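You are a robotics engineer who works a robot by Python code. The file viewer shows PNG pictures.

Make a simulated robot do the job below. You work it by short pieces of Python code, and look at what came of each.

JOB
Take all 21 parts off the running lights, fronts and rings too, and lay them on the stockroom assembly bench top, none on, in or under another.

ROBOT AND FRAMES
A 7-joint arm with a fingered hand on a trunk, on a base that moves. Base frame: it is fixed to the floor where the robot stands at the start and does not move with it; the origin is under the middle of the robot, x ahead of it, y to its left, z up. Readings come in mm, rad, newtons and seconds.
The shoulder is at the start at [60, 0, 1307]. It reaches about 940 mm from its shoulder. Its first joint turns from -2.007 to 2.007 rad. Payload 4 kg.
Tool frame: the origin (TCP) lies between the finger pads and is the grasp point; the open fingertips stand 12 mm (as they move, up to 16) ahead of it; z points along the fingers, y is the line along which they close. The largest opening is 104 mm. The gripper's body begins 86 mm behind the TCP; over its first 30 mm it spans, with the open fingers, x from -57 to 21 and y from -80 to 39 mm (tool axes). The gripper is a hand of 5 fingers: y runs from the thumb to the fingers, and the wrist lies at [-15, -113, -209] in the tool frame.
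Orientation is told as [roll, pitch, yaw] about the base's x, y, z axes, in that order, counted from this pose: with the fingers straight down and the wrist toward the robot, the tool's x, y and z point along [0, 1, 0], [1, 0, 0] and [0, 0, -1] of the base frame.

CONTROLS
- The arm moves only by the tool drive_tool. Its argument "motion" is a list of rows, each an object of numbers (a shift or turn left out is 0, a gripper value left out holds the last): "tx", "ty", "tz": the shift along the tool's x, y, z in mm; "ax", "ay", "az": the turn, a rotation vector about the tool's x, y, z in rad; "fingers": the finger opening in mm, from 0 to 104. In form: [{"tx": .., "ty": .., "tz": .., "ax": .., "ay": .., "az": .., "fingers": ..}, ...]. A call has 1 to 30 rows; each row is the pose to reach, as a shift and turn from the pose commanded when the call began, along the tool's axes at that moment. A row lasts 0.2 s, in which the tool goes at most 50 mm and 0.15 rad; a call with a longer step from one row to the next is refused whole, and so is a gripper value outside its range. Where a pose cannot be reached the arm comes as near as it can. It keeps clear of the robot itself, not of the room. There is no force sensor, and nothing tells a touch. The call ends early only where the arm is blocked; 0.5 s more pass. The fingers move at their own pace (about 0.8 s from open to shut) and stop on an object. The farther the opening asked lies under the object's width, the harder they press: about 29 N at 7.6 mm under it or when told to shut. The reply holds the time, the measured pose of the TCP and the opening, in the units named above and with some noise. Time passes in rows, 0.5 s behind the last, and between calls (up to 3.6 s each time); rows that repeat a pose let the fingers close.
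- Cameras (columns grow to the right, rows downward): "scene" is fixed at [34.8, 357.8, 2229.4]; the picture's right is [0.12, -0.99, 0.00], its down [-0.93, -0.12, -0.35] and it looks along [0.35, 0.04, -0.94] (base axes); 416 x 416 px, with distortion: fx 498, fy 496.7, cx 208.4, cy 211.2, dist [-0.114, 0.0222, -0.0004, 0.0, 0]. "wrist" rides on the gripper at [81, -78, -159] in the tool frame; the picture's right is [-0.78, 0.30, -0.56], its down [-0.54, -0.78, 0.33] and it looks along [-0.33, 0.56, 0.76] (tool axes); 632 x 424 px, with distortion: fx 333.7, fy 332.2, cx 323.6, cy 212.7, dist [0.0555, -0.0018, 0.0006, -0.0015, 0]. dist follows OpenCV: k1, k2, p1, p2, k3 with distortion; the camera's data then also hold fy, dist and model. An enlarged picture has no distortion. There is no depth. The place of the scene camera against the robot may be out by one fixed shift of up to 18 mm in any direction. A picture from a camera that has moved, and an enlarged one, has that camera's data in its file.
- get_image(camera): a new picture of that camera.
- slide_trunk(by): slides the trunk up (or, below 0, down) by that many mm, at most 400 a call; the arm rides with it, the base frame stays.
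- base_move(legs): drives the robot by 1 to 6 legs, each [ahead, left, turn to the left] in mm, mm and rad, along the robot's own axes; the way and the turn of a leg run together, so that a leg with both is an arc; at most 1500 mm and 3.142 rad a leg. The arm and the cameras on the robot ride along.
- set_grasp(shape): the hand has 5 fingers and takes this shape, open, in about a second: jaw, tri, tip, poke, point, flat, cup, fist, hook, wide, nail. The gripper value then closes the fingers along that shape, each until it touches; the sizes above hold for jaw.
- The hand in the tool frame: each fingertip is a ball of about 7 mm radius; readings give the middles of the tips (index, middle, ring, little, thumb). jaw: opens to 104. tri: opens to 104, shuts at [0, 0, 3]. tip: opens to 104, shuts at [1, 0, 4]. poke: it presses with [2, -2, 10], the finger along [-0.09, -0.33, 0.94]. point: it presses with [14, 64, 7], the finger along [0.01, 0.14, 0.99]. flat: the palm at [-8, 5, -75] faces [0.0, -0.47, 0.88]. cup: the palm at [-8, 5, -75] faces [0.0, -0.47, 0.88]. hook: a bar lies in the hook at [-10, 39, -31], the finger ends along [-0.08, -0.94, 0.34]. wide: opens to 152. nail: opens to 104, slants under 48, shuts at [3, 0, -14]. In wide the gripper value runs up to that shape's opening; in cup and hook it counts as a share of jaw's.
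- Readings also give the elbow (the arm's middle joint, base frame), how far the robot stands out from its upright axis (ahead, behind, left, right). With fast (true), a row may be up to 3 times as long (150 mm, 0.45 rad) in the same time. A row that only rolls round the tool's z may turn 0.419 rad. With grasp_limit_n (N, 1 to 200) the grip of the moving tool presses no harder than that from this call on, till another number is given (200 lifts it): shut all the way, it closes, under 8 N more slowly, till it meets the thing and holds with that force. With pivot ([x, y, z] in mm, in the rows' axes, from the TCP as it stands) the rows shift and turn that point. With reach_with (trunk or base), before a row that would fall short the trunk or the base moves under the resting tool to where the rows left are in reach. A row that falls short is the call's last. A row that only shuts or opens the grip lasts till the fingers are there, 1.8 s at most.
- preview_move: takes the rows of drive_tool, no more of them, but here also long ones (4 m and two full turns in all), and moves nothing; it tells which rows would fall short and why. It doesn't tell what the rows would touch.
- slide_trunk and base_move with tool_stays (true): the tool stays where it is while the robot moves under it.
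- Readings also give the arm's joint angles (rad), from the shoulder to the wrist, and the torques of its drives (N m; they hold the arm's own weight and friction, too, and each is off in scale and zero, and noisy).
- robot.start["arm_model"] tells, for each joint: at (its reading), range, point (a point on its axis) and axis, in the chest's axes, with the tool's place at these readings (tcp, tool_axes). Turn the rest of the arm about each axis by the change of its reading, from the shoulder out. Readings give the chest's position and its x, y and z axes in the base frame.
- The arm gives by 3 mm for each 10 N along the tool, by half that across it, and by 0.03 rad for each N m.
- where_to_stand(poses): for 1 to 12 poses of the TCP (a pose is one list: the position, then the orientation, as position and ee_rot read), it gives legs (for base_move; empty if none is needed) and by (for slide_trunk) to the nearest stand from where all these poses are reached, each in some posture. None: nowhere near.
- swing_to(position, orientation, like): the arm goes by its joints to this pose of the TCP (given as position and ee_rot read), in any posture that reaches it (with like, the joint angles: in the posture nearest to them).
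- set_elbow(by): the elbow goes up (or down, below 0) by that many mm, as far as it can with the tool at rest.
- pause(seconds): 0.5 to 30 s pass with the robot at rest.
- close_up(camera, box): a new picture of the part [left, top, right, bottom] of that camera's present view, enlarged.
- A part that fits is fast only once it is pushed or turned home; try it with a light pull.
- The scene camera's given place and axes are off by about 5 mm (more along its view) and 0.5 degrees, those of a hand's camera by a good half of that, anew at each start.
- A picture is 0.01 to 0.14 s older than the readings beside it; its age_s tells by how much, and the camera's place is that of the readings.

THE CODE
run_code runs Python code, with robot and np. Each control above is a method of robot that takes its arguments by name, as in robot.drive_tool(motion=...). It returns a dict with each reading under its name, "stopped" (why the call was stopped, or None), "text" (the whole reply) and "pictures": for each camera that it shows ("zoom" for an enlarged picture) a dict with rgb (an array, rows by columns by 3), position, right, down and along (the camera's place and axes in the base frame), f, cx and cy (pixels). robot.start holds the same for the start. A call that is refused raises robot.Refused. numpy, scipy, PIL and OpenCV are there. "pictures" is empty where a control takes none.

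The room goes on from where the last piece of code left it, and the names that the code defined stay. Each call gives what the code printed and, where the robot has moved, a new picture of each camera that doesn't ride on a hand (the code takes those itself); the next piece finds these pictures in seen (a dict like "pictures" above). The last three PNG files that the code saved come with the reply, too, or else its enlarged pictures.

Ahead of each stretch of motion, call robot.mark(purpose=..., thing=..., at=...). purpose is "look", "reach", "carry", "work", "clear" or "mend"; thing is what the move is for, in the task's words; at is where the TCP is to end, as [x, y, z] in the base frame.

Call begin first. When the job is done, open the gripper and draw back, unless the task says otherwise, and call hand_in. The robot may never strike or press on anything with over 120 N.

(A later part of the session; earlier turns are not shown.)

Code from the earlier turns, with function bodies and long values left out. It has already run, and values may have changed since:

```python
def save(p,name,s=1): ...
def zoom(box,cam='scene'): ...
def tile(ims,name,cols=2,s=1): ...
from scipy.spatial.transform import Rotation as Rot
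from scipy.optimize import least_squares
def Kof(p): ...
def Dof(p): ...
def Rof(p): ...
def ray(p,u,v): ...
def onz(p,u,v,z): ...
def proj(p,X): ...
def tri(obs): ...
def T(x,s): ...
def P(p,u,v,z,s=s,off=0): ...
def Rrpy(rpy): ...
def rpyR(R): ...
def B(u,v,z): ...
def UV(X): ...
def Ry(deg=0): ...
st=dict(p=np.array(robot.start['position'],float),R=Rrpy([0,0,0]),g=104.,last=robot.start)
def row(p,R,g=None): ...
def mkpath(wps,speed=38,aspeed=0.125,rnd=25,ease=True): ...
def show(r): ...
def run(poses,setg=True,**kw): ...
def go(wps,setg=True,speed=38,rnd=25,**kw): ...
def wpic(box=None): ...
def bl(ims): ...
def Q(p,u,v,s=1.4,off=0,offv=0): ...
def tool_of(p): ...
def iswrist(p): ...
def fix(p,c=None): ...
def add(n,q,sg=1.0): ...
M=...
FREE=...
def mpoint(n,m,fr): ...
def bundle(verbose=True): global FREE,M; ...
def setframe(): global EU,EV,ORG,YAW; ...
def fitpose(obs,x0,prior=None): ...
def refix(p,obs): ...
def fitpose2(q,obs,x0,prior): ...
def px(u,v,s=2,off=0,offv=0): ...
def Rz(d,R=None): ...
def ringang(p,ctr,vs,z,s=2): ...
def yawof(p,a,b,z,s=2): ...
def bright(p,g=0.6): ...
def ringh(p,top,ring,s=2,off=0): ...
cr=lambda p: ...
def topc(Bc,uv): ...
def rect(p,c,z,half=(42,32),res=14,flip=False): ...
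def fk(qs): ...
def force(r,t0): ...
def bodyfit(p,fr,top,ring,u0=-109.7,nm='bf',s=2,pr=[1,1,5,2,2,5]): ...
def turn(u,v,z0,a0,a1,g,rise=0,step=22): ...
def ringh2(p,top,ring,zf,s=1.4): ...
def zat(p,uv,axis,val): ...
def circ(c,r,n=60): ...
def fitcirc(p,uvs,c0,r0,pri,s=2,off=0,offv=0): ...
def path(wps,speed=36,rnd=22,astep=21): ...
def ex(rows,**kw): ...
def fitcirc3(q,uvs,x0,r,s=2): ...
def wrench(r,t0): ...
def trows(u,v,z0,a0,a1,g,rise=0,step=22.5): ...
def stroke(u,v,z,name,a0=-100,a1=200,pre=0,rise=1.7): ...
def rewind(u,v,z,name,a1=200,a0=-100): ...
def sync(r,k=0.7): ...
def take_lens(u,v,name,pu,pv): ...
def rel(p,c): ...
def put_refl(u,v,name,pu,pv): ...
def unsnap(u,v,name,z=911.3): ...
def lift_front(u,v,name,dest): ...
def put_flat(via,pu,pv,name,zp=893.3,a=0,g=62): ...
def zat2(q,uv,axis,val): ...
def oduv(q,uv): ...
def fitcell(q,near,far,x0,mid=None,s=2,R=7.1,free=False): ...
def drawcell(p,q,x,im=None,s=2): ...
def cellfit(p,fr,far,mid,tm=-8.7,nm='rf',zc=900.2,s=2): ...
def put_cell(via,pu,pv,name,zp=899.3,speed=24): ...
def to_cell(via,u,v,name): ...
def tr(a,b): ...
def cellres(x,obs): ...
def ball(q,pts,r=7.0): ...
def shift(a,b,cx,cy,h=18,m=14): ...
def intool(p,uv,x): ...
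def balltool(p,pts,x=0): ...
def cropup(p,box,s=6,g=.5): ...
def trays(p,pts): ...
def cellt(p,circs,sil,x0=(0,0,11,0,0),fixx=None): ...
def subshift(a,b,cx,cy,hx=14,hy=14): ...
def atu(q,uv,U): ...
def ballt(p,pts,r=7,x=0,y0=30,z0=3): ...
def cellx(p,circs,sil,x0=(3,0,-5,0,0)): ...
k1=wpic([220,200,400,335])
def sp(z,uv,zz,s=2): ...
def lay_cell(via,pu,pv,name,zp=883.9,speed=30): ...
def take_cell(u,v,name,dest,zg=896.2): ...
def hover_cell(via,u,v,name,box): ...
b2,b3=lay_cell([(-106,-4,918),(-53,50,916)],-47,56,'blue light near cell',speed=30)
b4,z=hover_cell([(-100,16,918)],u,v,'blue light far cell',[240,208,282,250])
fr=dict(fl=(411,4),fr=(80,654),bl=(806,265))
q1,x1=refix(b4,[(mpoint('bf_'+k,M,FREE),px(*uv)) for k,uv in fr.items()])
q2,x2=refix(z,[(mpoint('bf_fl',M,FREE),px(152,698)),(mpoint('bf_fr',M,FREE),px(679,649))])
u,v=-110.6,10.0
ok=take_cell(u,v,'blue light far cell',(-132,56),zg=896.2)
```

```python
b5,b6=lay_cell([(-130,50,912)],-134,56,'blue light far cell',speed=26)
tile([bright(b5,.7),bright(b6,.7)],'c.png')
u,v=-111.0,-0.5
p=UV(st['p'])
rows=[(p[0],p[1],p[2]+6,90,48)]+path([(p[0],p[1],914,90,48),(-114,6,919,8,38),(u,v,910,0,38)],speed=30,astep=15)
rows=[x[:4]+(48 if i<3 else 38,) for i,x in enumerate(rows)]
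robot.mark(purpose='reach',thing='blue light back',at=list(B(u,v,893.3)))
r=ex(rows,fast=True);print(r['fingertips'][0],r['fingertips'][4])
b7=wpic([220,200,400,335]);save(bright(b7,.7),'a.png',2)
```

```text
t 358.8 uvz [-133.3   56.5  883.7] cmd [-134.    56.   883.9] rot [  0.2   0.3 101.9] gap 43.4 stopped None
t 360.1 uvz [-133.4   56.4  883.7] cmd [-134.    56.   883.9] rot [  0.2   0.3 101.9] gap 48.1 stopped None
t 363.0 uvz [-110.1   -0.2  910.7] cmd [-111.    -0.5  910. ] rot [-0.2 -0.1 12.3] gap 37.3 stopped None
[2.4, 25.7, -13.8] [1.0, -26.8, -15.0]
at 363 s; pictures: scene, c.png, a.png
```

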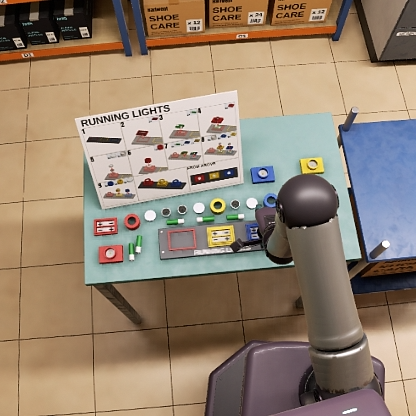

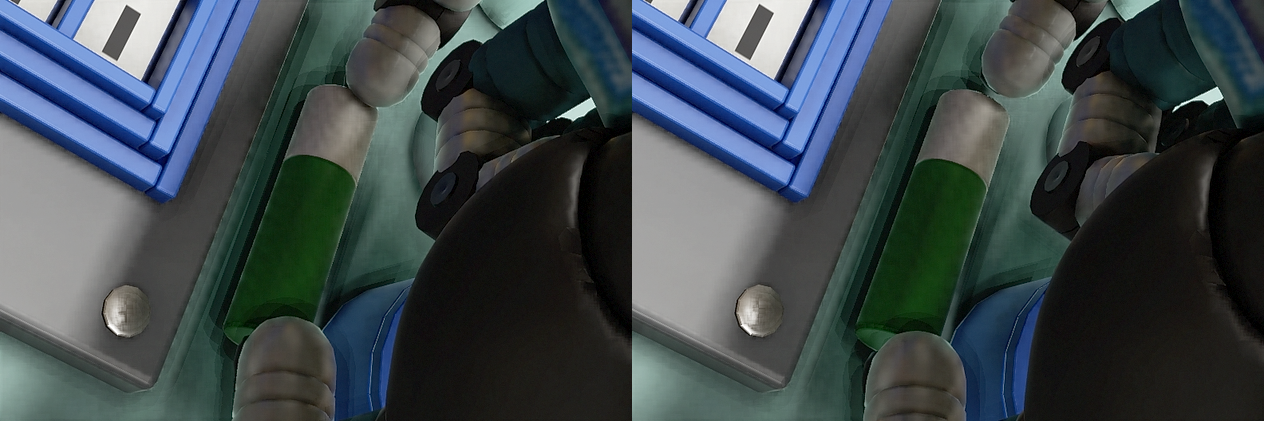

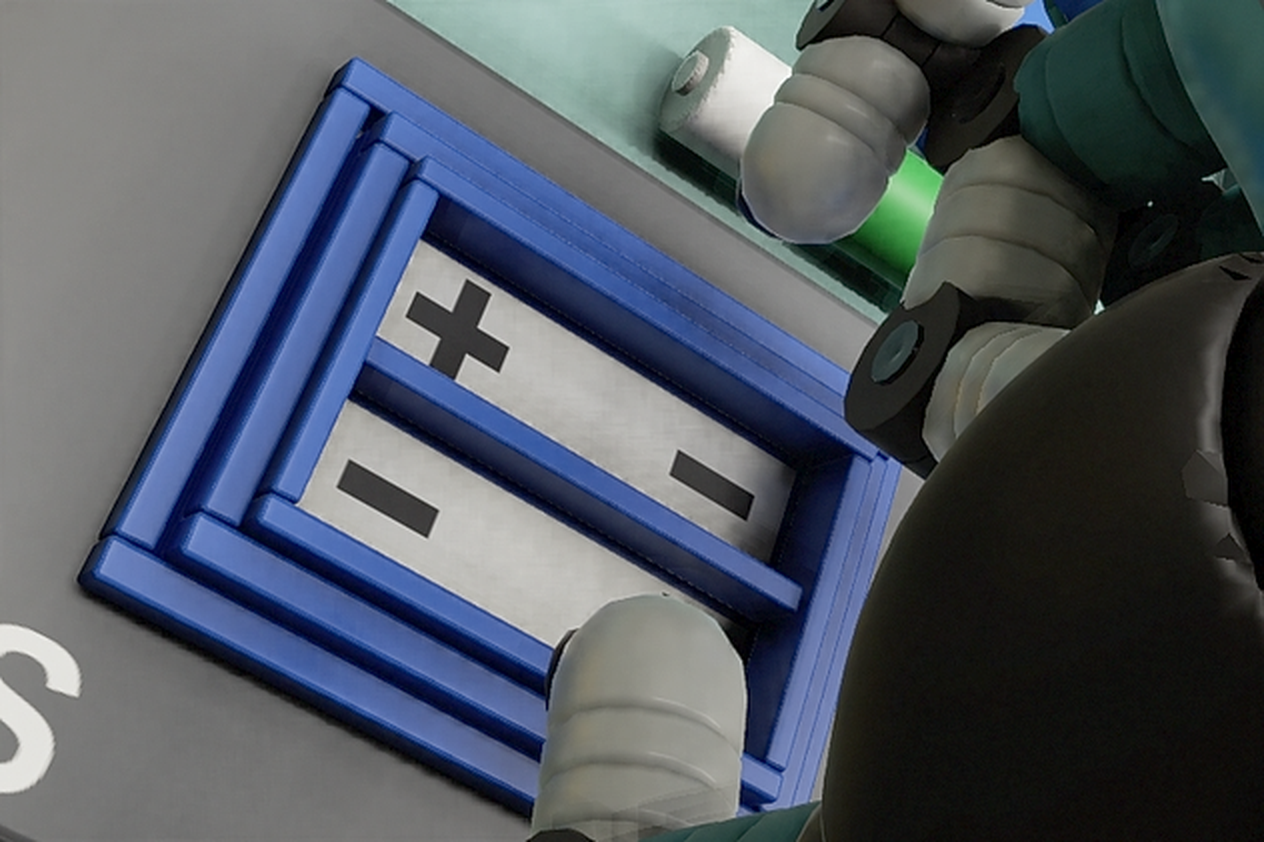

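```python
def backfit(p,nm,fr,lip):
    q1,x1=refix(p,[(mpoint(nm+'_'+k,M,FREE),px(*uv)) for k,uv in fr.items()]);tt=UV(tool_of(p)[0]+x1[:3])
    L={k:UV(onz(q1,*px(*uv),901.5)) for k,uv in lip.items()};c=np.array([(L['bl'][0]+L['br'][0])/2,(L['bl'][1]+L['fl'][1])/2])
    cmd=UV(st['p']);t=cmd[:2]+c+[-1.2,0.3]-tt[:2];print(tt.round(1),{k:x.round(1) for k,x in L.items()},c.round(1),t.round(1));return t,tt[2]-cmd[2]
def take_back(u,v,name,dest,zg=893.3):
    r=ex([(u,v,905,0,38),(u,v,899,0,38),(u,v,zg+1.5,0,38),(u,v,zg,0,38),(u,v,zg,0,0),(u,v,zg,0,0)],grasp_limit_n=6);print(r['fingertips'][0],r['fingertips'][4])
    a=wpic([220,200,400,335])
    if not 31<r['finger_gap']<36.5: save(a,'a.png',2);return False
    robot.mark(purpose='carry',thing=name,at=list(B(*dest,883.8)))
    r=ex([(u,v,z_,0,0) for z_ in (895.5,900,906,913)]);b=wpic([220,200,400,335]);tile([bright(a,.7),bright(b,.7)],'a.png');return 31<r['finger_gap']<36.5
(u,v),dz=backfit(b7,'bf',dict(bl=(356,57),fl=(79,582)),dict(bl=(427,156),fl=(253,517),br=(880,449)))
if abs(u+111)<3 and abs(v)<3 and abs(dz)<1.6: print(take_back(u,v,'blue light back',(-219,196),zg=893.0))
```

```text
[-111.3    1.5  910.5] {'bl': array([-81.7,  19.7, 901.5]), 'fl': array([-81.4, -19.1, 901.5]), 'br': array([-139.5,   19.2,  901.5])} [-110.6    0.3] [-111.5   -1.4]
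t 365.9 uvz [-111.2   -1.   893.1] cmd [-111.5   -1.4  893. ] rot [-0.3  0.2 12.4] gap 34.4 stopped None
[2.9, 24.1, -14.0] [1.5, -26.4, -14.6]
t 367.3 uvz [-110.8   -0.6  912.7] cmd [-111.5   -1.4  913. ] rot [-0.3  0.2 12.4] gap 33.9 stopped None
True
at 367 s; pictures: scene, a.png
```

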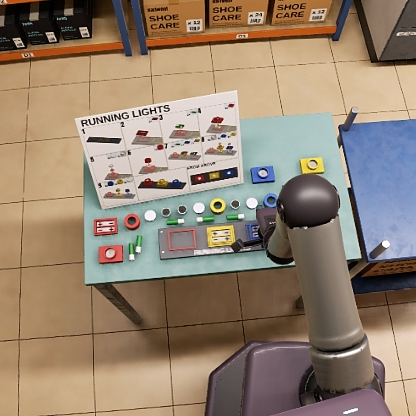

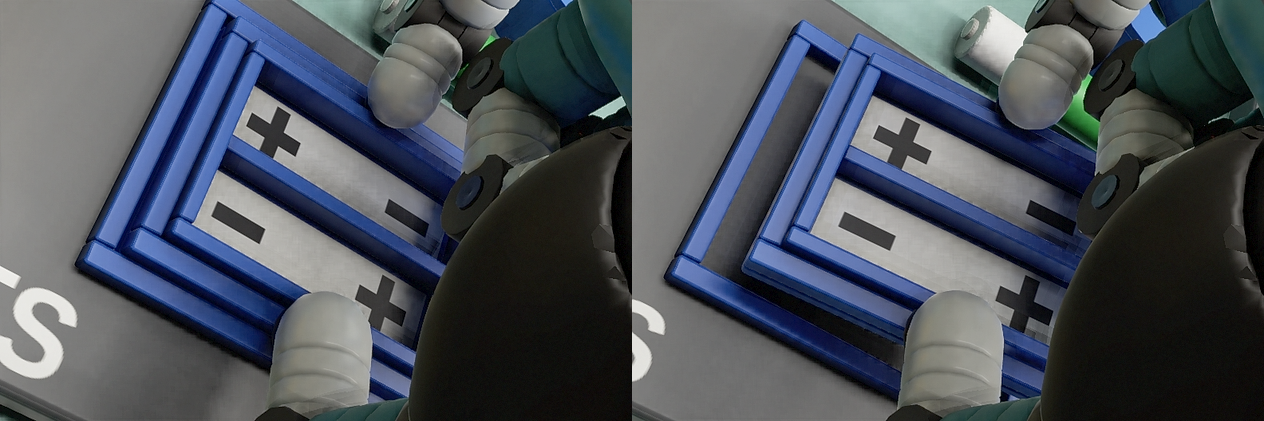

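```python
z=zoom([240,120,340,220]);save(z,'a.png',2)
```

```text
at 367 s; pictures: a.png
```

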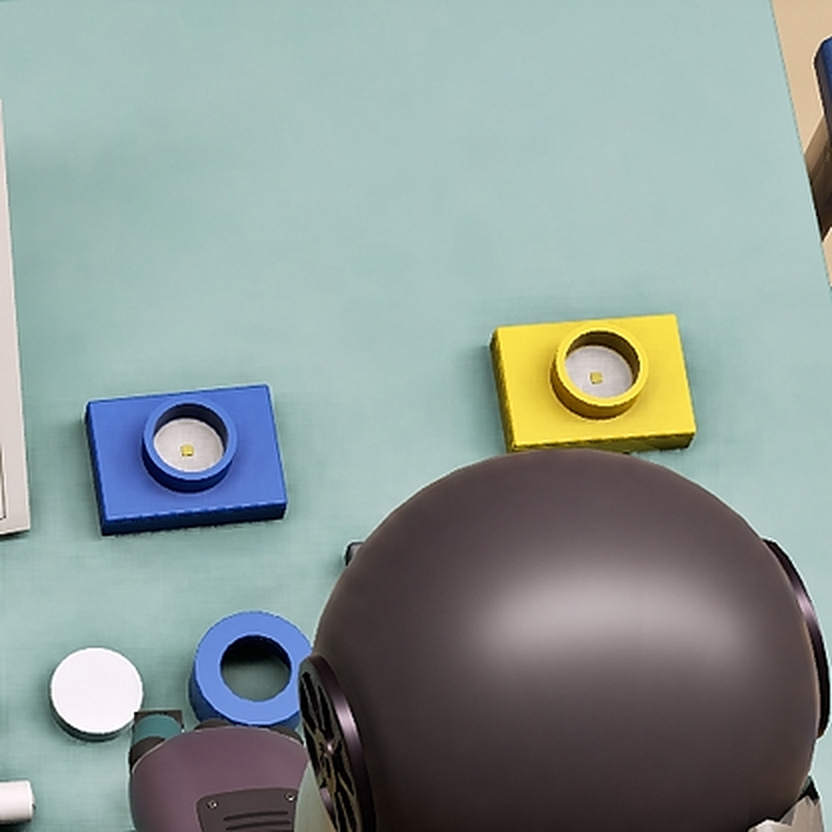

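```python
e1,e2=sp(z,(271,385),895.4),sp(z,(287,503),895.4);e3,e4=sp(z,(496,327),895.4),sp(z,(513,446),895.4);print(e1,e2,e3,e4)
mid=(min(e1[0],e2[0])+max(e3[0],e4[0]))/2;w=min(e1[0],e2[0])-max(e3[0],e4[0]);print(mid,w)
assert w>80
def lay_back(via,pu,pv,name):
    robot.mark(purpose='carry',thing=name,at=list(B(pu,pv,883.8)))
    r=ex(path(via+[(pu,pv,908),(pu,pv,891)],speed=36)+[(pu,pv,887,0,0),(pu,pv,884.8,0,0),(pu,pv,883.7,0,0)]);a=wpic([220,200,400,335])
    assert 31<r['finger_gap']<36.5,r['finger_gap']
    robot.mark(purpose='clear',thing=name,at=list(B(pu,pv,915)))
    r=ex([(pu,pv,883.9,0,40)]);return a,wpic([220,200,400,335])
pu,pv=mid-1.3,190
k5,k6=lay_back([(-119,12,926),(pu+3,pv-8,926)],pu,pv,'blue light back')
tile([bright(k5,.7),bright(k6,.7)],'a.png')
```

```text
[-175.6  201.6  895.4] [-174.8  155.1  895.4] [-259.9  216.8  895.4] [-258.5  169.4  895.4]
-217.05 82.9
t 370.4 uvz [-217.5  190.9  884.9] cmd [-218.4  190.   883.7] rot [-0.2  0.4 12. ] gap 0.1 stopped None
Traceback (most recent call last):
  File "code174", line 11, in <module>
    k5,k6=lay_back([(-119,12,926),(pu+3,pv-8,926)],pu,pv,'blue light back')
          ~~~~~~~~^^^^^^^^^^^^^^^^^^^^^^^^^^^^^^^^^^^^^^^^^^^^^^^^^^^^^^^^^
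  File "code174", line 7, in lay_back
    assert 31<r['finger_gap']<36.5,r['finger_gap']
           ^^^^^^^^^^^^^^^^^^^^^^^
AssertionError: 0.1
at 370 s; pictures: scene, 594_zoom.png
```

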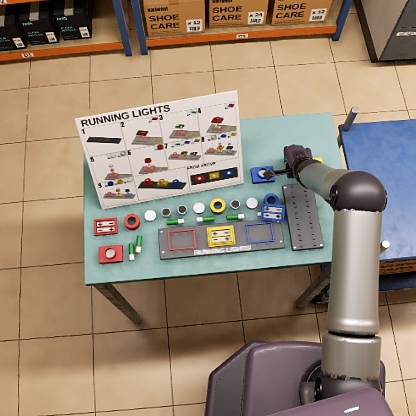

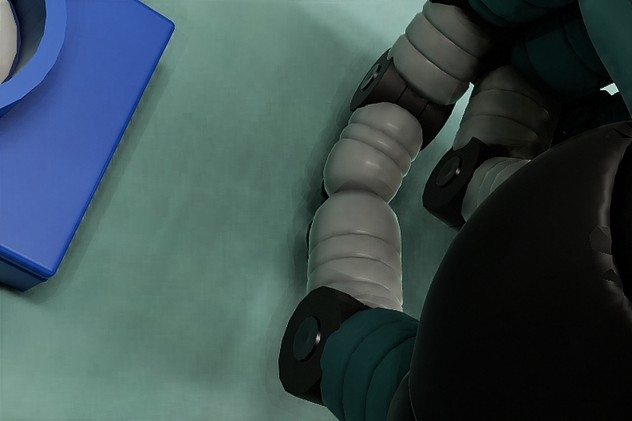

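```python
z=zoom([243,185,297,239]);save(z,'a.png',2);w=wpic();save(w,'b.png',2)
```

```text
at 370 s; pictures: a.png, b.png
```

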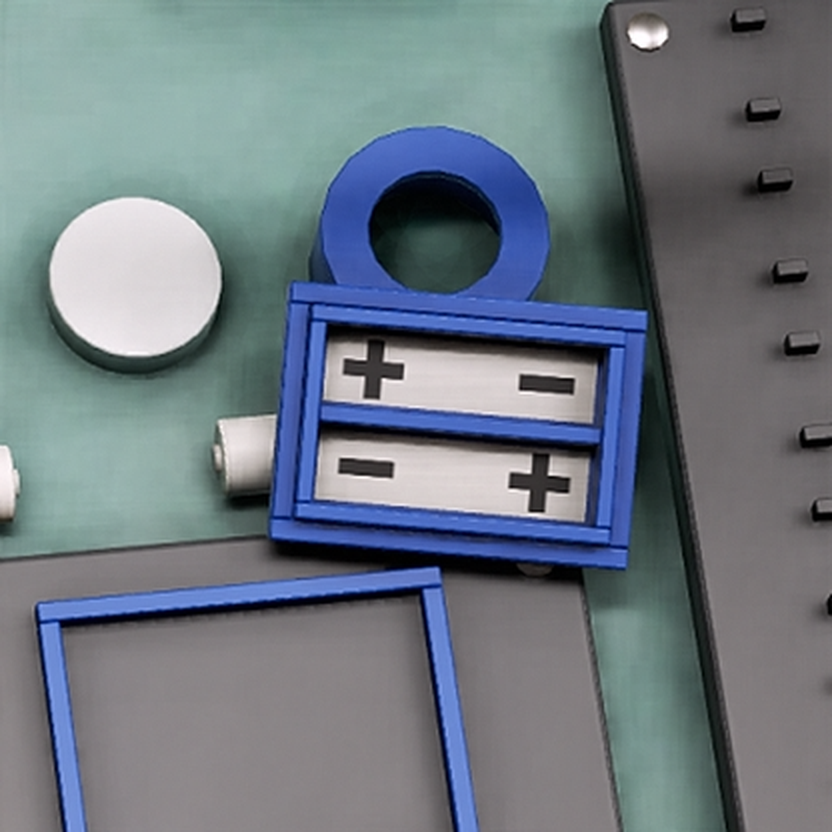

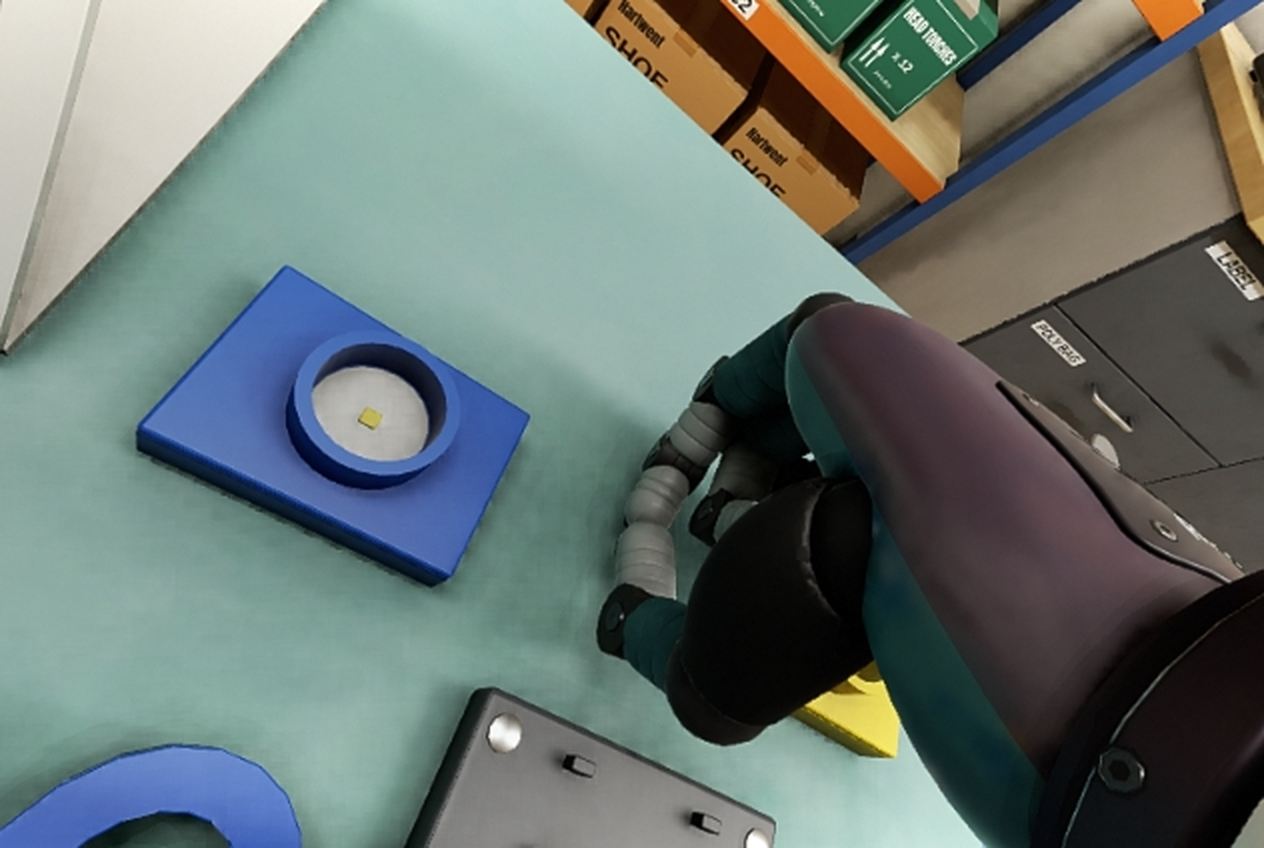

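```python
zb=z
q2,x2=refix(zb,[(mpoint('bf_bl',M,FREE),px(37,604)),(mpoint('bf_br',M,FREE),px(440,568))]);print(x2)
MB=dict(ebl=(32.6,23.5,7.8),ebr=(-32.6,23.5,7.8),efr=(-32.6,-23.5,7.8),efl=(32.6,-23.5,7.8),lbl=(29,19.5,11),lbr=(-29,19.5,11),lfr=(-29,-19.5,11),lfl=(29,-19.5,11),pf=(15.5,9,2.7),mf=(-15.5,9,2.7),pn=(-15.5,-9,2.7),mn=(15.5,-9,2.7))
# calibrate symbols on the seated blue back
qq,_=refix(b7,[(mpoint('bf_bl',M,FREE),px(356,57)),(mpoint('bf_fl',M,FREE),px(79,582))])
for k,uv in dict(pf=(457,332),mf=(711,486),mn=(388,498)).items(): print(k,(UV(onz(qq,*px(*uv),893.2))-[-110.6,.3,890.5]).round(1))
def bpose(obs,x0):
    # frame: axes (u,v,z) is left-handed, so work in (v,u,z)
    def P3(x,m):
        R=Rot.from_euler('xyz',x[3:],degrees=True).as_matrix();w=R@np.array([m[1],m[0],m[2]]);return np.array([x[0]+w[1],x[1]+w[0],x[2]+w[2]])
    f=lambda x:np.concatenate([proj(q,B(*P3(x,MB[k])))[0]-px(*uv) for q,k,uv in obs])
    s=least_squares(f,x0);return s.x,s.fun,P3
obsB=[(q2,k,uv) for k,uv in dict(ebl=(291,282),ebr=(648,311),efr=(627,569),efl=(270,540),lbl=(313,304),lbr=(626,331),lfr=(609,547),lfl=(295,519),pf=(374,370),mf=(547,384),pn=(540,483),mn=(366,467)).items()]
x,res,P3=bpose(obsB,[-152,58,898,0,-20,-9]);print(x.round(1),res.round(1))
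for m in [(32.6,23.5,0),(-32.6,23.5,0),(-32.6,-23.5,0),(32.6,-23.5,0)]: print(P3(x,m).round(1))
print('ring',sp(zb,(435,235),902),sp(zb,(435,127),902),sp(zb,(550,238),902),'cell',sp(zb,(222,455),890))
```

```text
[ 0.   0.   0.  -0.2  0.1  0.1]
pf [16.2  9.3  2.7]
mf [-15.8   9.3   2.7]
mn [15.9 -8.8  2.7]
[-150.7   49.1  913.4    0.6  -19.3  -10.6] [ 0.2  0.2  0.1  0.6  0.1 -0.1  0.1 -0.6 -1.1  0.6  1.5  0.4  1.3 -0.8 -0.9 -0.2  0.8 -0.  -1.1  0.  -1.7 -0.5  0.8  0.4]
[-122.7   76.8  921.5]
[-186.9   65.   920.8]
[-178.7   21.4  905.3]
[-114.6   33.2  905.9]
ring [-154.4   90.7  902. ] [-157.5  112.3  902. ] [-175.7   88.1  902. ] cell [-110.9   55.4  890. ]
at 370 s; pictures: none, as the robot has not moved
```

```python
for k,m in dict(pf=(16,9.1,2.7),mf=(-16,9.1,2.7),pn=(-16,-9.1,2.7),mn=(16,-9.1,2.7)).items(): MB[k]=m
def bpose2(obs,x0,zmin=None):
    f=lambda x:np.r_[np.concatenate([proj(q,B(*P3(x,MB[k])))[0]-px(*uv) for q,k,uv in obs]),0 if zmin is None else 3*(P3(x,(0,-23.5,0))[2]-zmin)]
    s=least_squares(f,x0);return s.x,s.fun
xB,res=bpose2(obsB,x,891.3);print(xB.round(1),res.round(1))
for m in [(32.6,23.5,0),(-32.6,23.5,0),(-32.6,-23.5,0),(32.6,-23.5,0),(0,10,0)]: print(P3(xB,m).round(1))
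def gpose(xB,m=(0,1.5,10.6)):
    o=B(*P3(xB,m));y=B(*P3(xB,np.add(m,(1,0,0))))-o;zz=o-B(*P3(xB,np.add(m,(0,0,1))));return o,np.c_[np.cross(y,zz),y,zz]
pG,RG=gpose(xB);print(UV(pG),RG.round(2),np.linalg.det(RG),Ry(80).round(2))
print(robot.preview_move(motion=[row(B(pu,pv,930),Ry(0),None),row(B(-170,90,940),Ry(50),None),row(pG-RG[:,2]*18,RG,None),row(pG,RG,None)])['text'])
```

```text
[-153.3   54.1  899.3   -1.   -19.8  -10.6] [ 0.8  1.  -0.6  1.1 -0.7 -0.8  0.8 -1.2 -0.8  1.4  0.6  0.9  0.3 -1.4 -0.6 -0.6  0.2 -0.2  0.3 -0.  -0.3 -0.5  0.1  0.3  0.1]
[-125.4   82.   906.7]
[-189.4   69.6  907.9]
[-181.3   26.2  891.9]
[-117.3   38.5  890.8]
[-155.    63.3  902.7]
[-152.7   52.   909.8] [[-0.9 -0.   0.3]
 [-0.   1.  -0. ]
 [-0.3 -0.  -0.9]] 1.000000000000043 [[-1. -0.  0.]
 [-0.  1.  0.]
 [ 0.  0. -1.]]
every row is in reach
fingertips at the last pose, as now bent (base frame): [[539.0, 242.0, 921.0], [539.0, 235.0, 958.0], [552.0, 232.0, 971.0], [560.0, 231.0, 981.0], [540.0, 230.0, 923.0]]
at 370 s; pictures: scene
```

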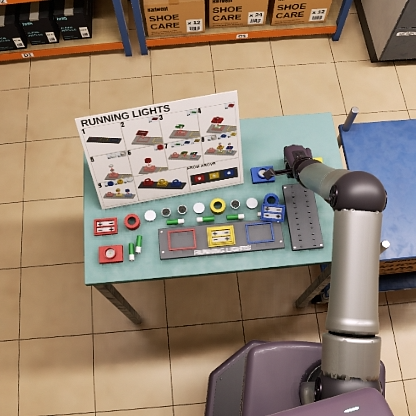

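```python
robot.mark(purpose='mend',thing='blue light back',at=list(pG))
r=ex(path([(pu,pv,915,0,0),(pu+8,pv-18,940,6,0)],speed=36,astep=8))
r=robot.set_grasp(shape='tri');st['g']=r['finger_gap']
rows=mkpath([(pG-RG[:,2]*38,RG,78),(pG-RG[:,2]*17,RG,78)],speed=36,aspeed=.25)
r=run([(p,R,78) for p,R,g in rows],fast=True);print(r['fingertips'])
m1=wpic([190,175,430,355]);z=zoom([243,185,297,239]);save(bright(m1,.7),'a.png',2);save(z,'b.png',2)
```

```text
t 371.8 uvz [-209.6  173.4  939.9] cmd [-210.4  172.   940. ] rot [-0.3  0.1 18.2] gap 0.1 stopped None
t 375.6 uvz [-149.9   46.1  926.7] cmd [-151.4   46.3  925.8] rot [-19.8   0.9  91.1] gap 78.4 stopped None
[[8.6, 46.1, 3.5], [-9.2, 45.9, 3.6], [-25.6, -7.1, -54.6], [-36.6, -7.7, -61.7], [0.6, -47.1, 2.8]]
at 376 s; pictures: scene, a.png, b.png
```

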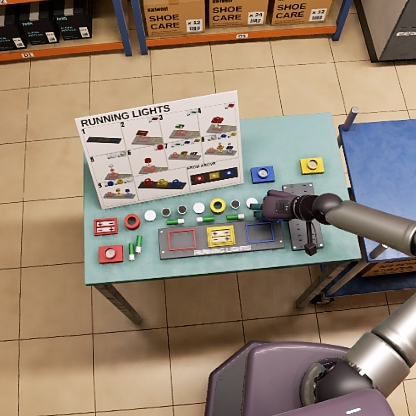

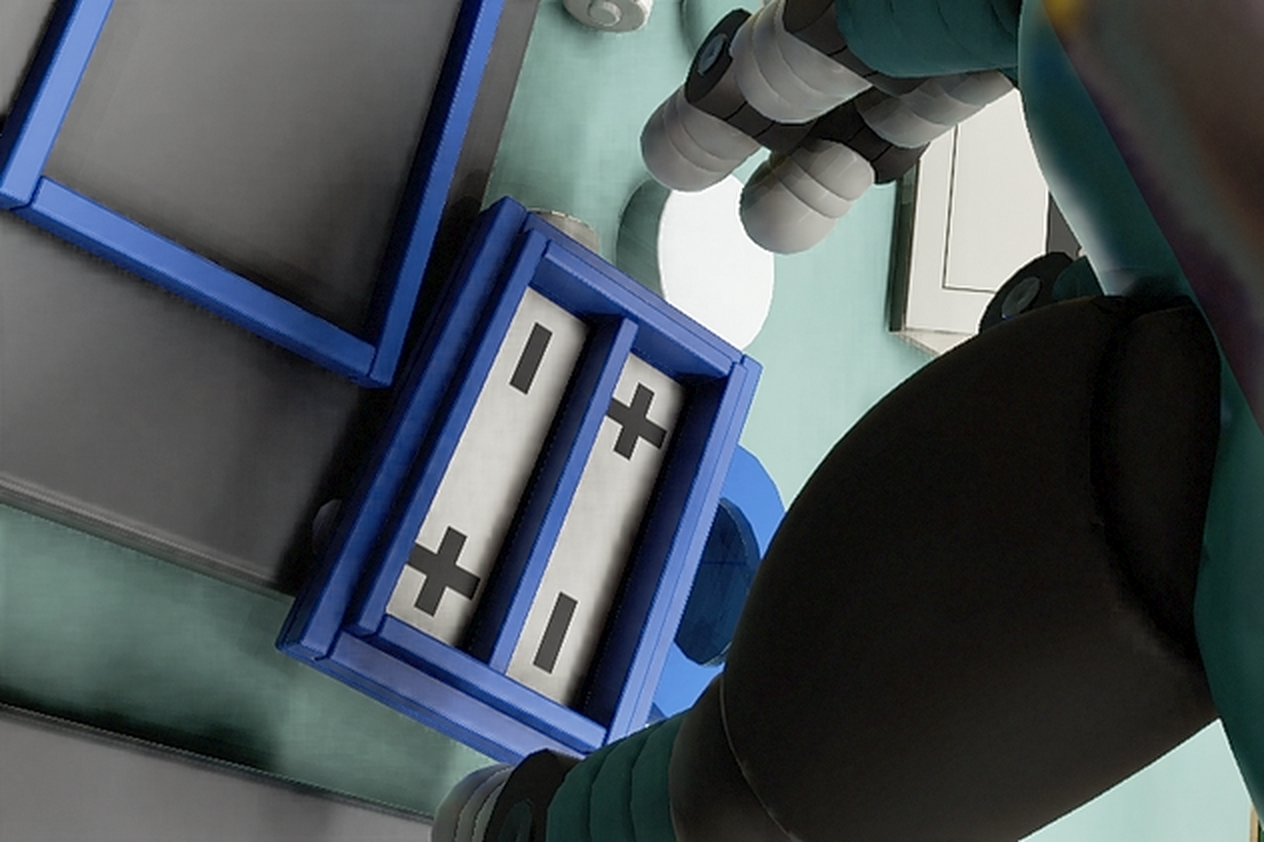

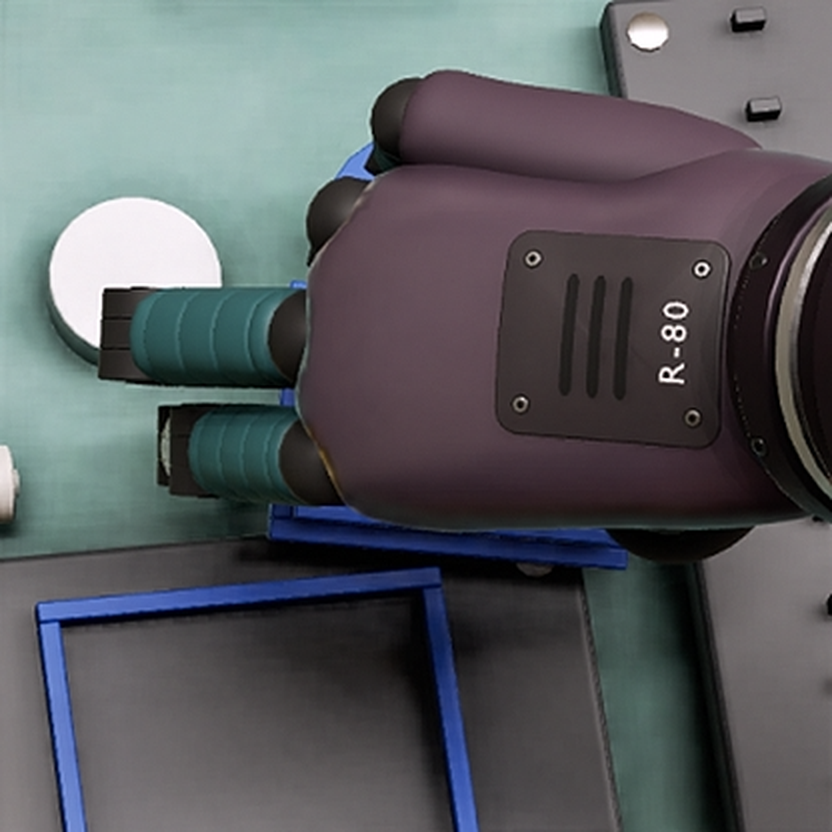

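```python
q1,x1=refix(m1,[(mpoint('bf_br',M,FREE),px(390,383))]);tt=tool_of(m1)[0]+x1[:3];print(UV(tt),x1)
obsW=[(q1,k,uv) for k,uv in dict(lfl=(528,227),lfr=(355,626),efl=(506,196),ebl=(762,366),mn=(530,358),pf=(636,421),pn=(443,571),mf=(555,633)).items()]
xB2,res=bpose2(obsB+obsW,xB);print(xB2.round(1),res.round(1))
pG,RG=gpose(xB2,(0,2.5,10.6));print(UV(pG))
for nm,tp in dict(index=(8.6,38.5,3.5),indnail=(8.6,42.5,12.5),mid=(-9.2,38.5,3.6),thumb=(.6,-39,2.8)).items(): print(nm,UV(pG+RG@np.array(tp)).round(1))
```

```text
[-151.3   46.1  925.5] [-0.3 -0.1 -0.2 -0.   0.4 -0.1]
[-153.6   54.5  898.    -0.7  -19.4  -10.6] [ 1.2  0.9 -0.6  0.9 -0.4 -1.1  1.2 -1.4 -0.4  1.2  0.7  0.7  0.6 -1.8 -0.1 -0.9  0.4 -0.3  0.3 -0.1 -0.2 -0.7  0.4  0.1  1.1 -0.4 -0.1 -1.2 -0.5  0.7  0.5
 -1.2 -0.2  0.1 -1.4  0.  -1.  -0.3  0.6 -0.4  0. ]
[-153.2   53.4  908.9]
index [-114.2   53.8  902.3]
indnail [-110.9   57.5  893.7]
mid [-117.3   70.3  908.1]
thumb [-191.7   46.5  906.5]
at 376 s; pictures: none, as the robot has not moved
```

```python
pG,RG=gpose(xB2,(0,4.5,10.9))
r=run([(pG-RG[:,2]*11,RG,74),(pG-RG[:,2]*4,RG,74),(pG,RG,74),(pG,RG,0),(pG,RG,0)],grasp_limit_n=6);print(r['fingertips'])
m2=wpic([190,175,430,355])
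if 58<r['finger_gap']<67:
    robot.mark(purpose='carry',thing='blue light back',at=list(B(-218,284,892.5)))
    r=run([(pG+[0,0,h],RG,0) for h in (3,9,18,27)]);print(r['fingertips'])
m3=wpic([190,175,430,355]);tile([bright(m2,.7),bright(m3,.7)],'a.png')
```

```text
t 377.9 uvz [-154.1   54.   911.6] cmd [-153.6   55.2  909.8] rot [-19.3   1.   91.2] gap 62.1 stopped None
[[9.4, 38.4, 3.6], [-8.8, 37.6, 3.7], [-25.5, -7.0, -60.4], [-35.7, -6.2, -65.8], [-0.2, -40.5, 3.1]]
t 379.4 uvz [-153.    55.9  937.5] cmd [-153.6   55.2  936.8] rot [-19.3   1.   91.2] gap 62.1 stopped None
[[7.8, 37.1, 3.2], [-9.0, 37.1, 4.5], [-24.0, -4.8, -64.2], [-37.3, -5.5, -70.9], [1.0, -40.3, 2.4]]
at 379 s; pictures: scene, a.png
```

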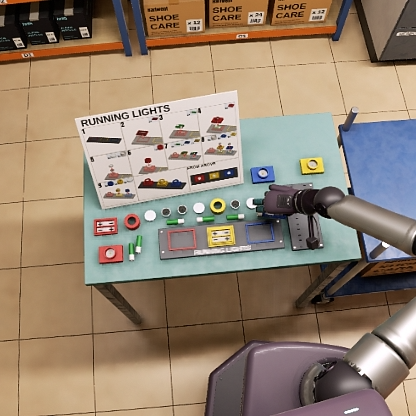

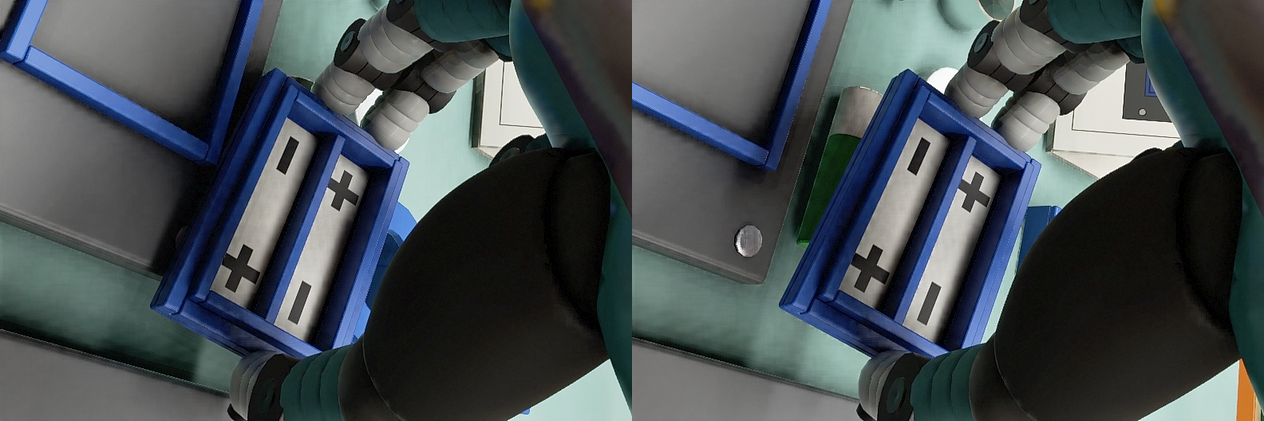

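```python
q=fix(m3);obs3=[(q,k,np.array(uv)*2+.5) for k,uv in dict(mn=(285,157),pf=(342,190),pn=(237,270),mf=(297,302),efl=(275,68),ebl=(408,161),lfl=(286,80)).items()]
x3,res=bpose2(obs3,xB2+[0,0,27,0,0,0]);t,R=tool_of(m3);print(x3.round(1),res.round(1))
C=[R.T@(B(*P3(x3,m))-t) for m in [(32.6,23.5,0),(-32.6,23.5,0),(-32.6,-23.5,0),(32.6,-23.5,0)]];print(np.round(C,1))
zb_=float(np.clip(np.mean([c[2] for c in C]),10.5,13))
pu,pv=-221,284;zp=881+max(zb_,11.8);print(zp)
rows=mkpath([(B(-170,105,938),Rot.from_matrix(np.array([RG,Ry(0)])).mean([.7,.3]).as_matrix(),0),(B(pu,pv-12,930),Ry(0),0),(B(pu,pv,915),Ry(0),0),(B(pu,pv,zp+6),Ry(0),0)],speed=38,aspeed=.2)
robot.mark(purpose='carry',thing='blue light back',at=list(B(pu,pv,zp)))
r=run([(p,R_,0) for p,R_,g in rows]+[(B(pu,pv,zp+2.2),Ry(0),0),(B(pu,pv,zp),Ry(0),0)],fast=True);st['a']=0
m4=wpic([190,175,430,355])
if 58<r['finger_gap']<67:
    robot.mark(purpose='clear',thing='blue light back',at=list(B(pu,pv,935)))
    r=ex([(pu,pv,zp+.3,0,70),(pu,pv,zp+2,0,76)])
m5=wpic([190,175,430,355]);tile([bright(m4,.7),bright(m5,.7)],'a.png')
```

```text
[-155.7   53.   926.3    0.6  -17.6  -10.8] [ 0.2 -2.2 -2.1  0.1 -0.2 -1.2  1.   1.4 -1.4 -0.8  1.2 -0.2  1.4  2.9  0. ]
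[[-17.9  31.2   9.3]
 [-17.7 -34.   11. ]
 [ 29.3 -33.8   9.7]
 [ 29.1  31.3   8. ]]
892.8
t 382.5 uvz [-219.3  283.9  893.4] cmd [-221.   284.   892.8] rot [-0.2  0.1 12. ] gap 60.2 stopped None
t 384.2 uvz [-220.1  283.6  894.6] cmd [-221.   284.   894.8] rot [-0.1  0.  12. ] gap 75.9 stopped None
at 384 s; pictures: scene, a.png
```

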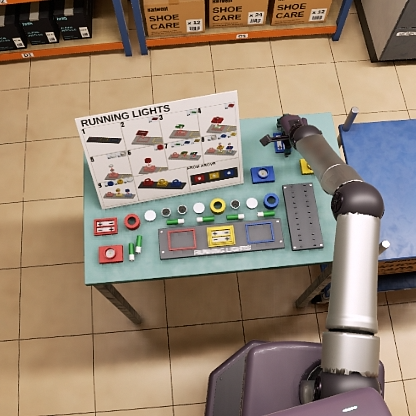

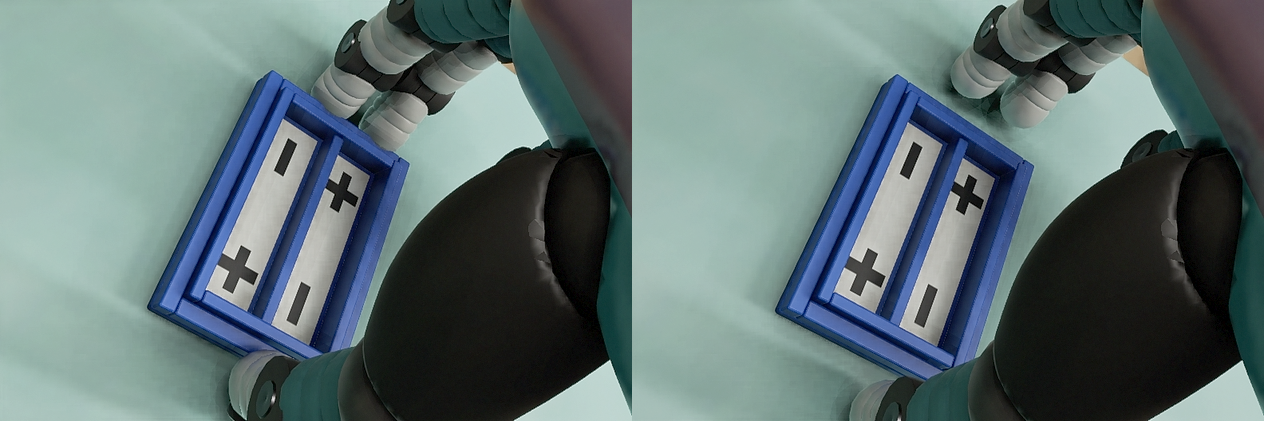

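```python
r=ex(path([(pu,pv,918,0,76),(pu+4,pv-30,936,0,76)],speed=36))
u,v=-0.9,-1.0
robot.mark(purpose='reach',thing='yellow light back',at=list(B(u,v,892.2)))
r=robot.set_grasp(shape='nail');st['g']=r['finger_gap']
rows=path([(-185,115,936),(-14,7,924),(u,v,909)],speed=44,rnd=40)
r=ex([x[:3]+(0,38) for x in rows]);print(r['fingertips'][0],r['fingertips'][4])
n7=wpic([220,200,400,335]);save(bright(n7,.8),'a.png',2)
```

```text
t 385.4 uvz [-216.   253.3  935.3] cmd [-217.  254.  936.] rot [-0.1  0.1 12. ] gap 75.4 stopped None
t 388.8 uvz [ -2.1  -1.  908.8] cmd [ -0.9  -1.  909. ] rot [-0.2  0.1 11.9] gap 37.1 stopped None
[2.4, 26.6, -13.9] [1.2, -26.2, -14.3]
at 389 s; pictures: scene, a.png
```

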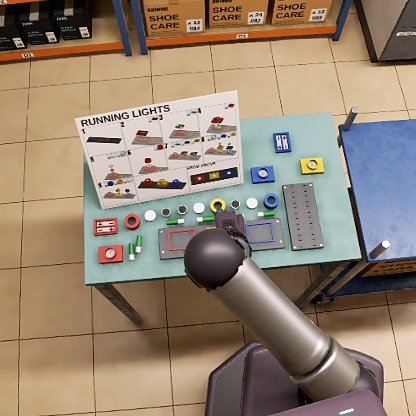

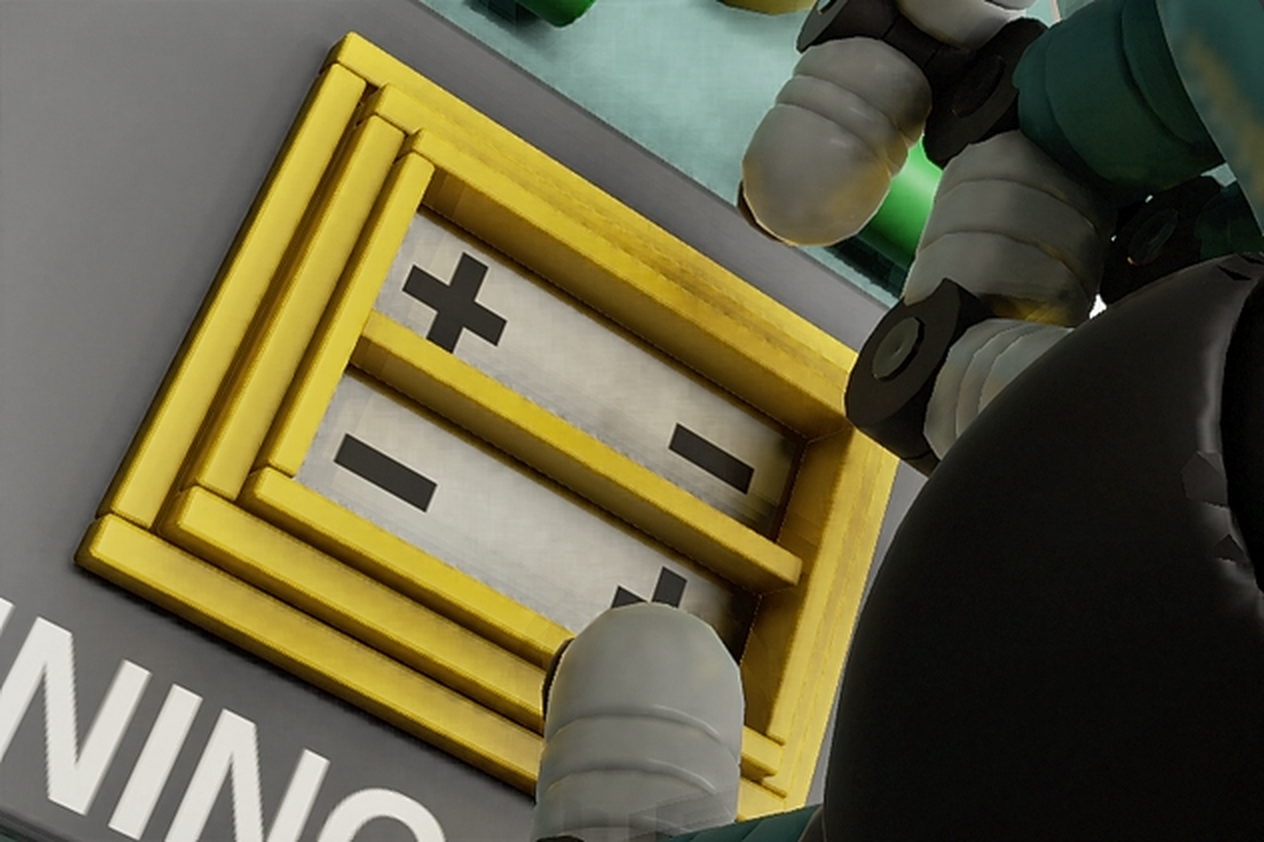

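```python
q1,x1=refix(n7,[(mpoint('yf_bl',M,FREE),px(351,31)),(mpoint('yf_fl',M,FREE),px(75,558))]);tt=UV(tool_of(n7)[0]+x1[:3])
S={k:UV(onz(q1,*px(*uv),893.2))[:2]-MB[k][:2] for k,uv in dict(pf=(454,300),mf=(711,459),mn=(385,473)).items()}
L={k:UV(onz(q1,*px(*uv),901.5)) for k,uv in dict(bl=(421,129),fl=(248,490)).items()}
c=np.mean(list(S.values()),0);print(tt,S,L,c)
u,v=UV(st['p'])[:2]+c+[-1.1,0.2]-tt[:2];dz=tt[2]-909;print(u,v,dz)
assert abs(u)<3 and abs(v)<3
zg=891.6-np.clip(dz+.5,-.7,.7)*.6
r=ex([(u,v,904,0,38),(u,v,898,0,38),(u,v,893.5,0,38),(u,v,zg,0,38),(u,v,zg,0,0),(u,v,zg,0,0)],grasp_limit_n=5);print(r['fingertips'][0],r['fingertips'][4])
n8=wpic([220,200,400,335]);tile([bright(k1,.7),bright(n8,.8),cropup(k1,(330,60,488,165),4,.5),cropup(n8,(330,60,488,165),4,.7),cropup(k1,(230,270,388,375),4,.5),cropup(n8,(230,270,388,375),4,.7)],'a.png')
```

```text
[ -2.8  -0.  908.6] {'pf': array([-0.2,  1.1]), 'mf': array([-0.4,  0.7]), 'mn': array([-0.7,  0.5])} {'bl': array([ 28.4,  19.6, 901.5]), 'fl': array([ 28.8, -19. , 901.5])} [-0.4  0.8]
0.38252428656030224 -0.01591490771188335 -0.3635963299781224
t 390.9 uvz [  0.3   0.4 892.4] cmd [  0.4  -0.  891.5] rot [-0.1  0.1 12. ] gap 35.2 stopped None
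[1.6, 23.5, -14.0] [1.7, -25.9, -15.2]
at 391 s; pictures: scene, a.png
```

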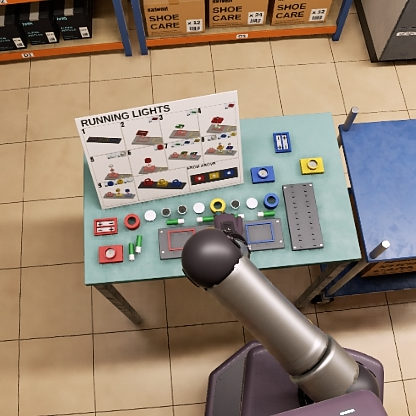

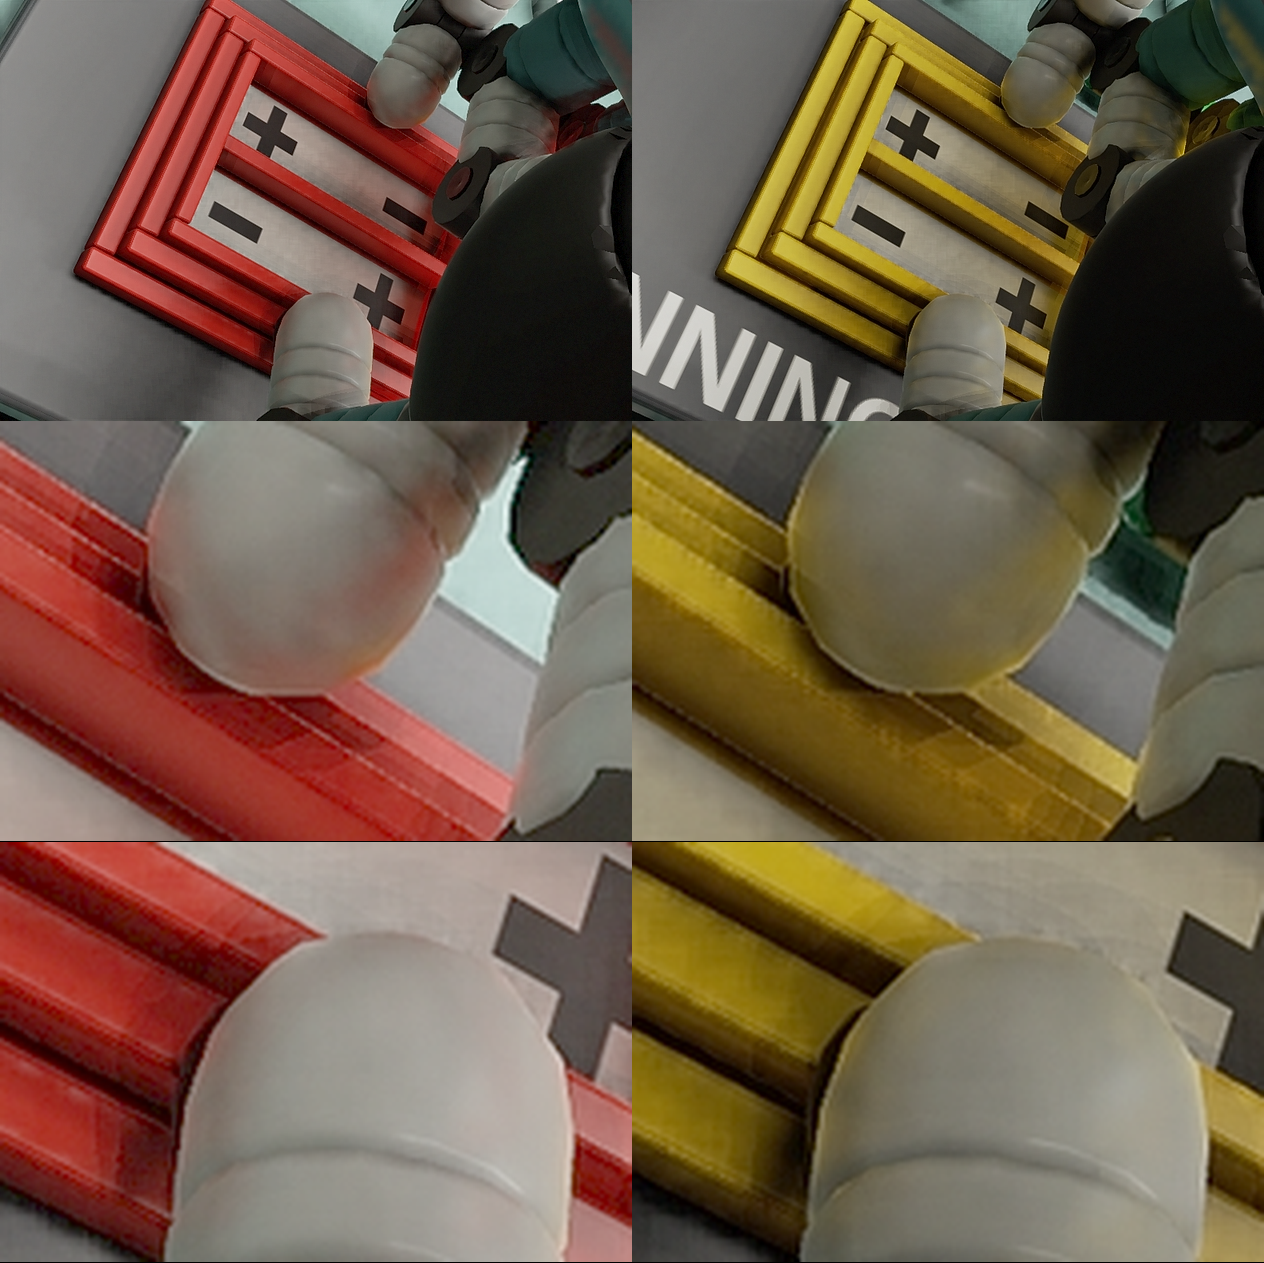

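```python
robot.mark(purpose='carry',thing='yellow light back',at=list(B(-218.4,190,883.3)))
r=ex([(u,v,z_,0,0) for z_ in (893.5,897,902,908,914)]);print(r['fingertips'][0],r['fingertips'][4])
n9=wpic([220,200,400,335]);tile([bright(n8,.8),bright(n9,.8),cropup(n9,(330,60,488,165),4,.7),cropup(n9,(230,270,388,375),4,.7)],'a.png')
```

```text
t 392.4 uvz [ -0.3  -0.4 913.2] cmd [  0.4  -0.  914. ] rot [-0.1  0.1 12. ] gap 34.6 stopped None
[1.6, 23.5, -14.0] [1.7, -25.9, -15.2]
at 392 s; pictures: scene, a.png
```

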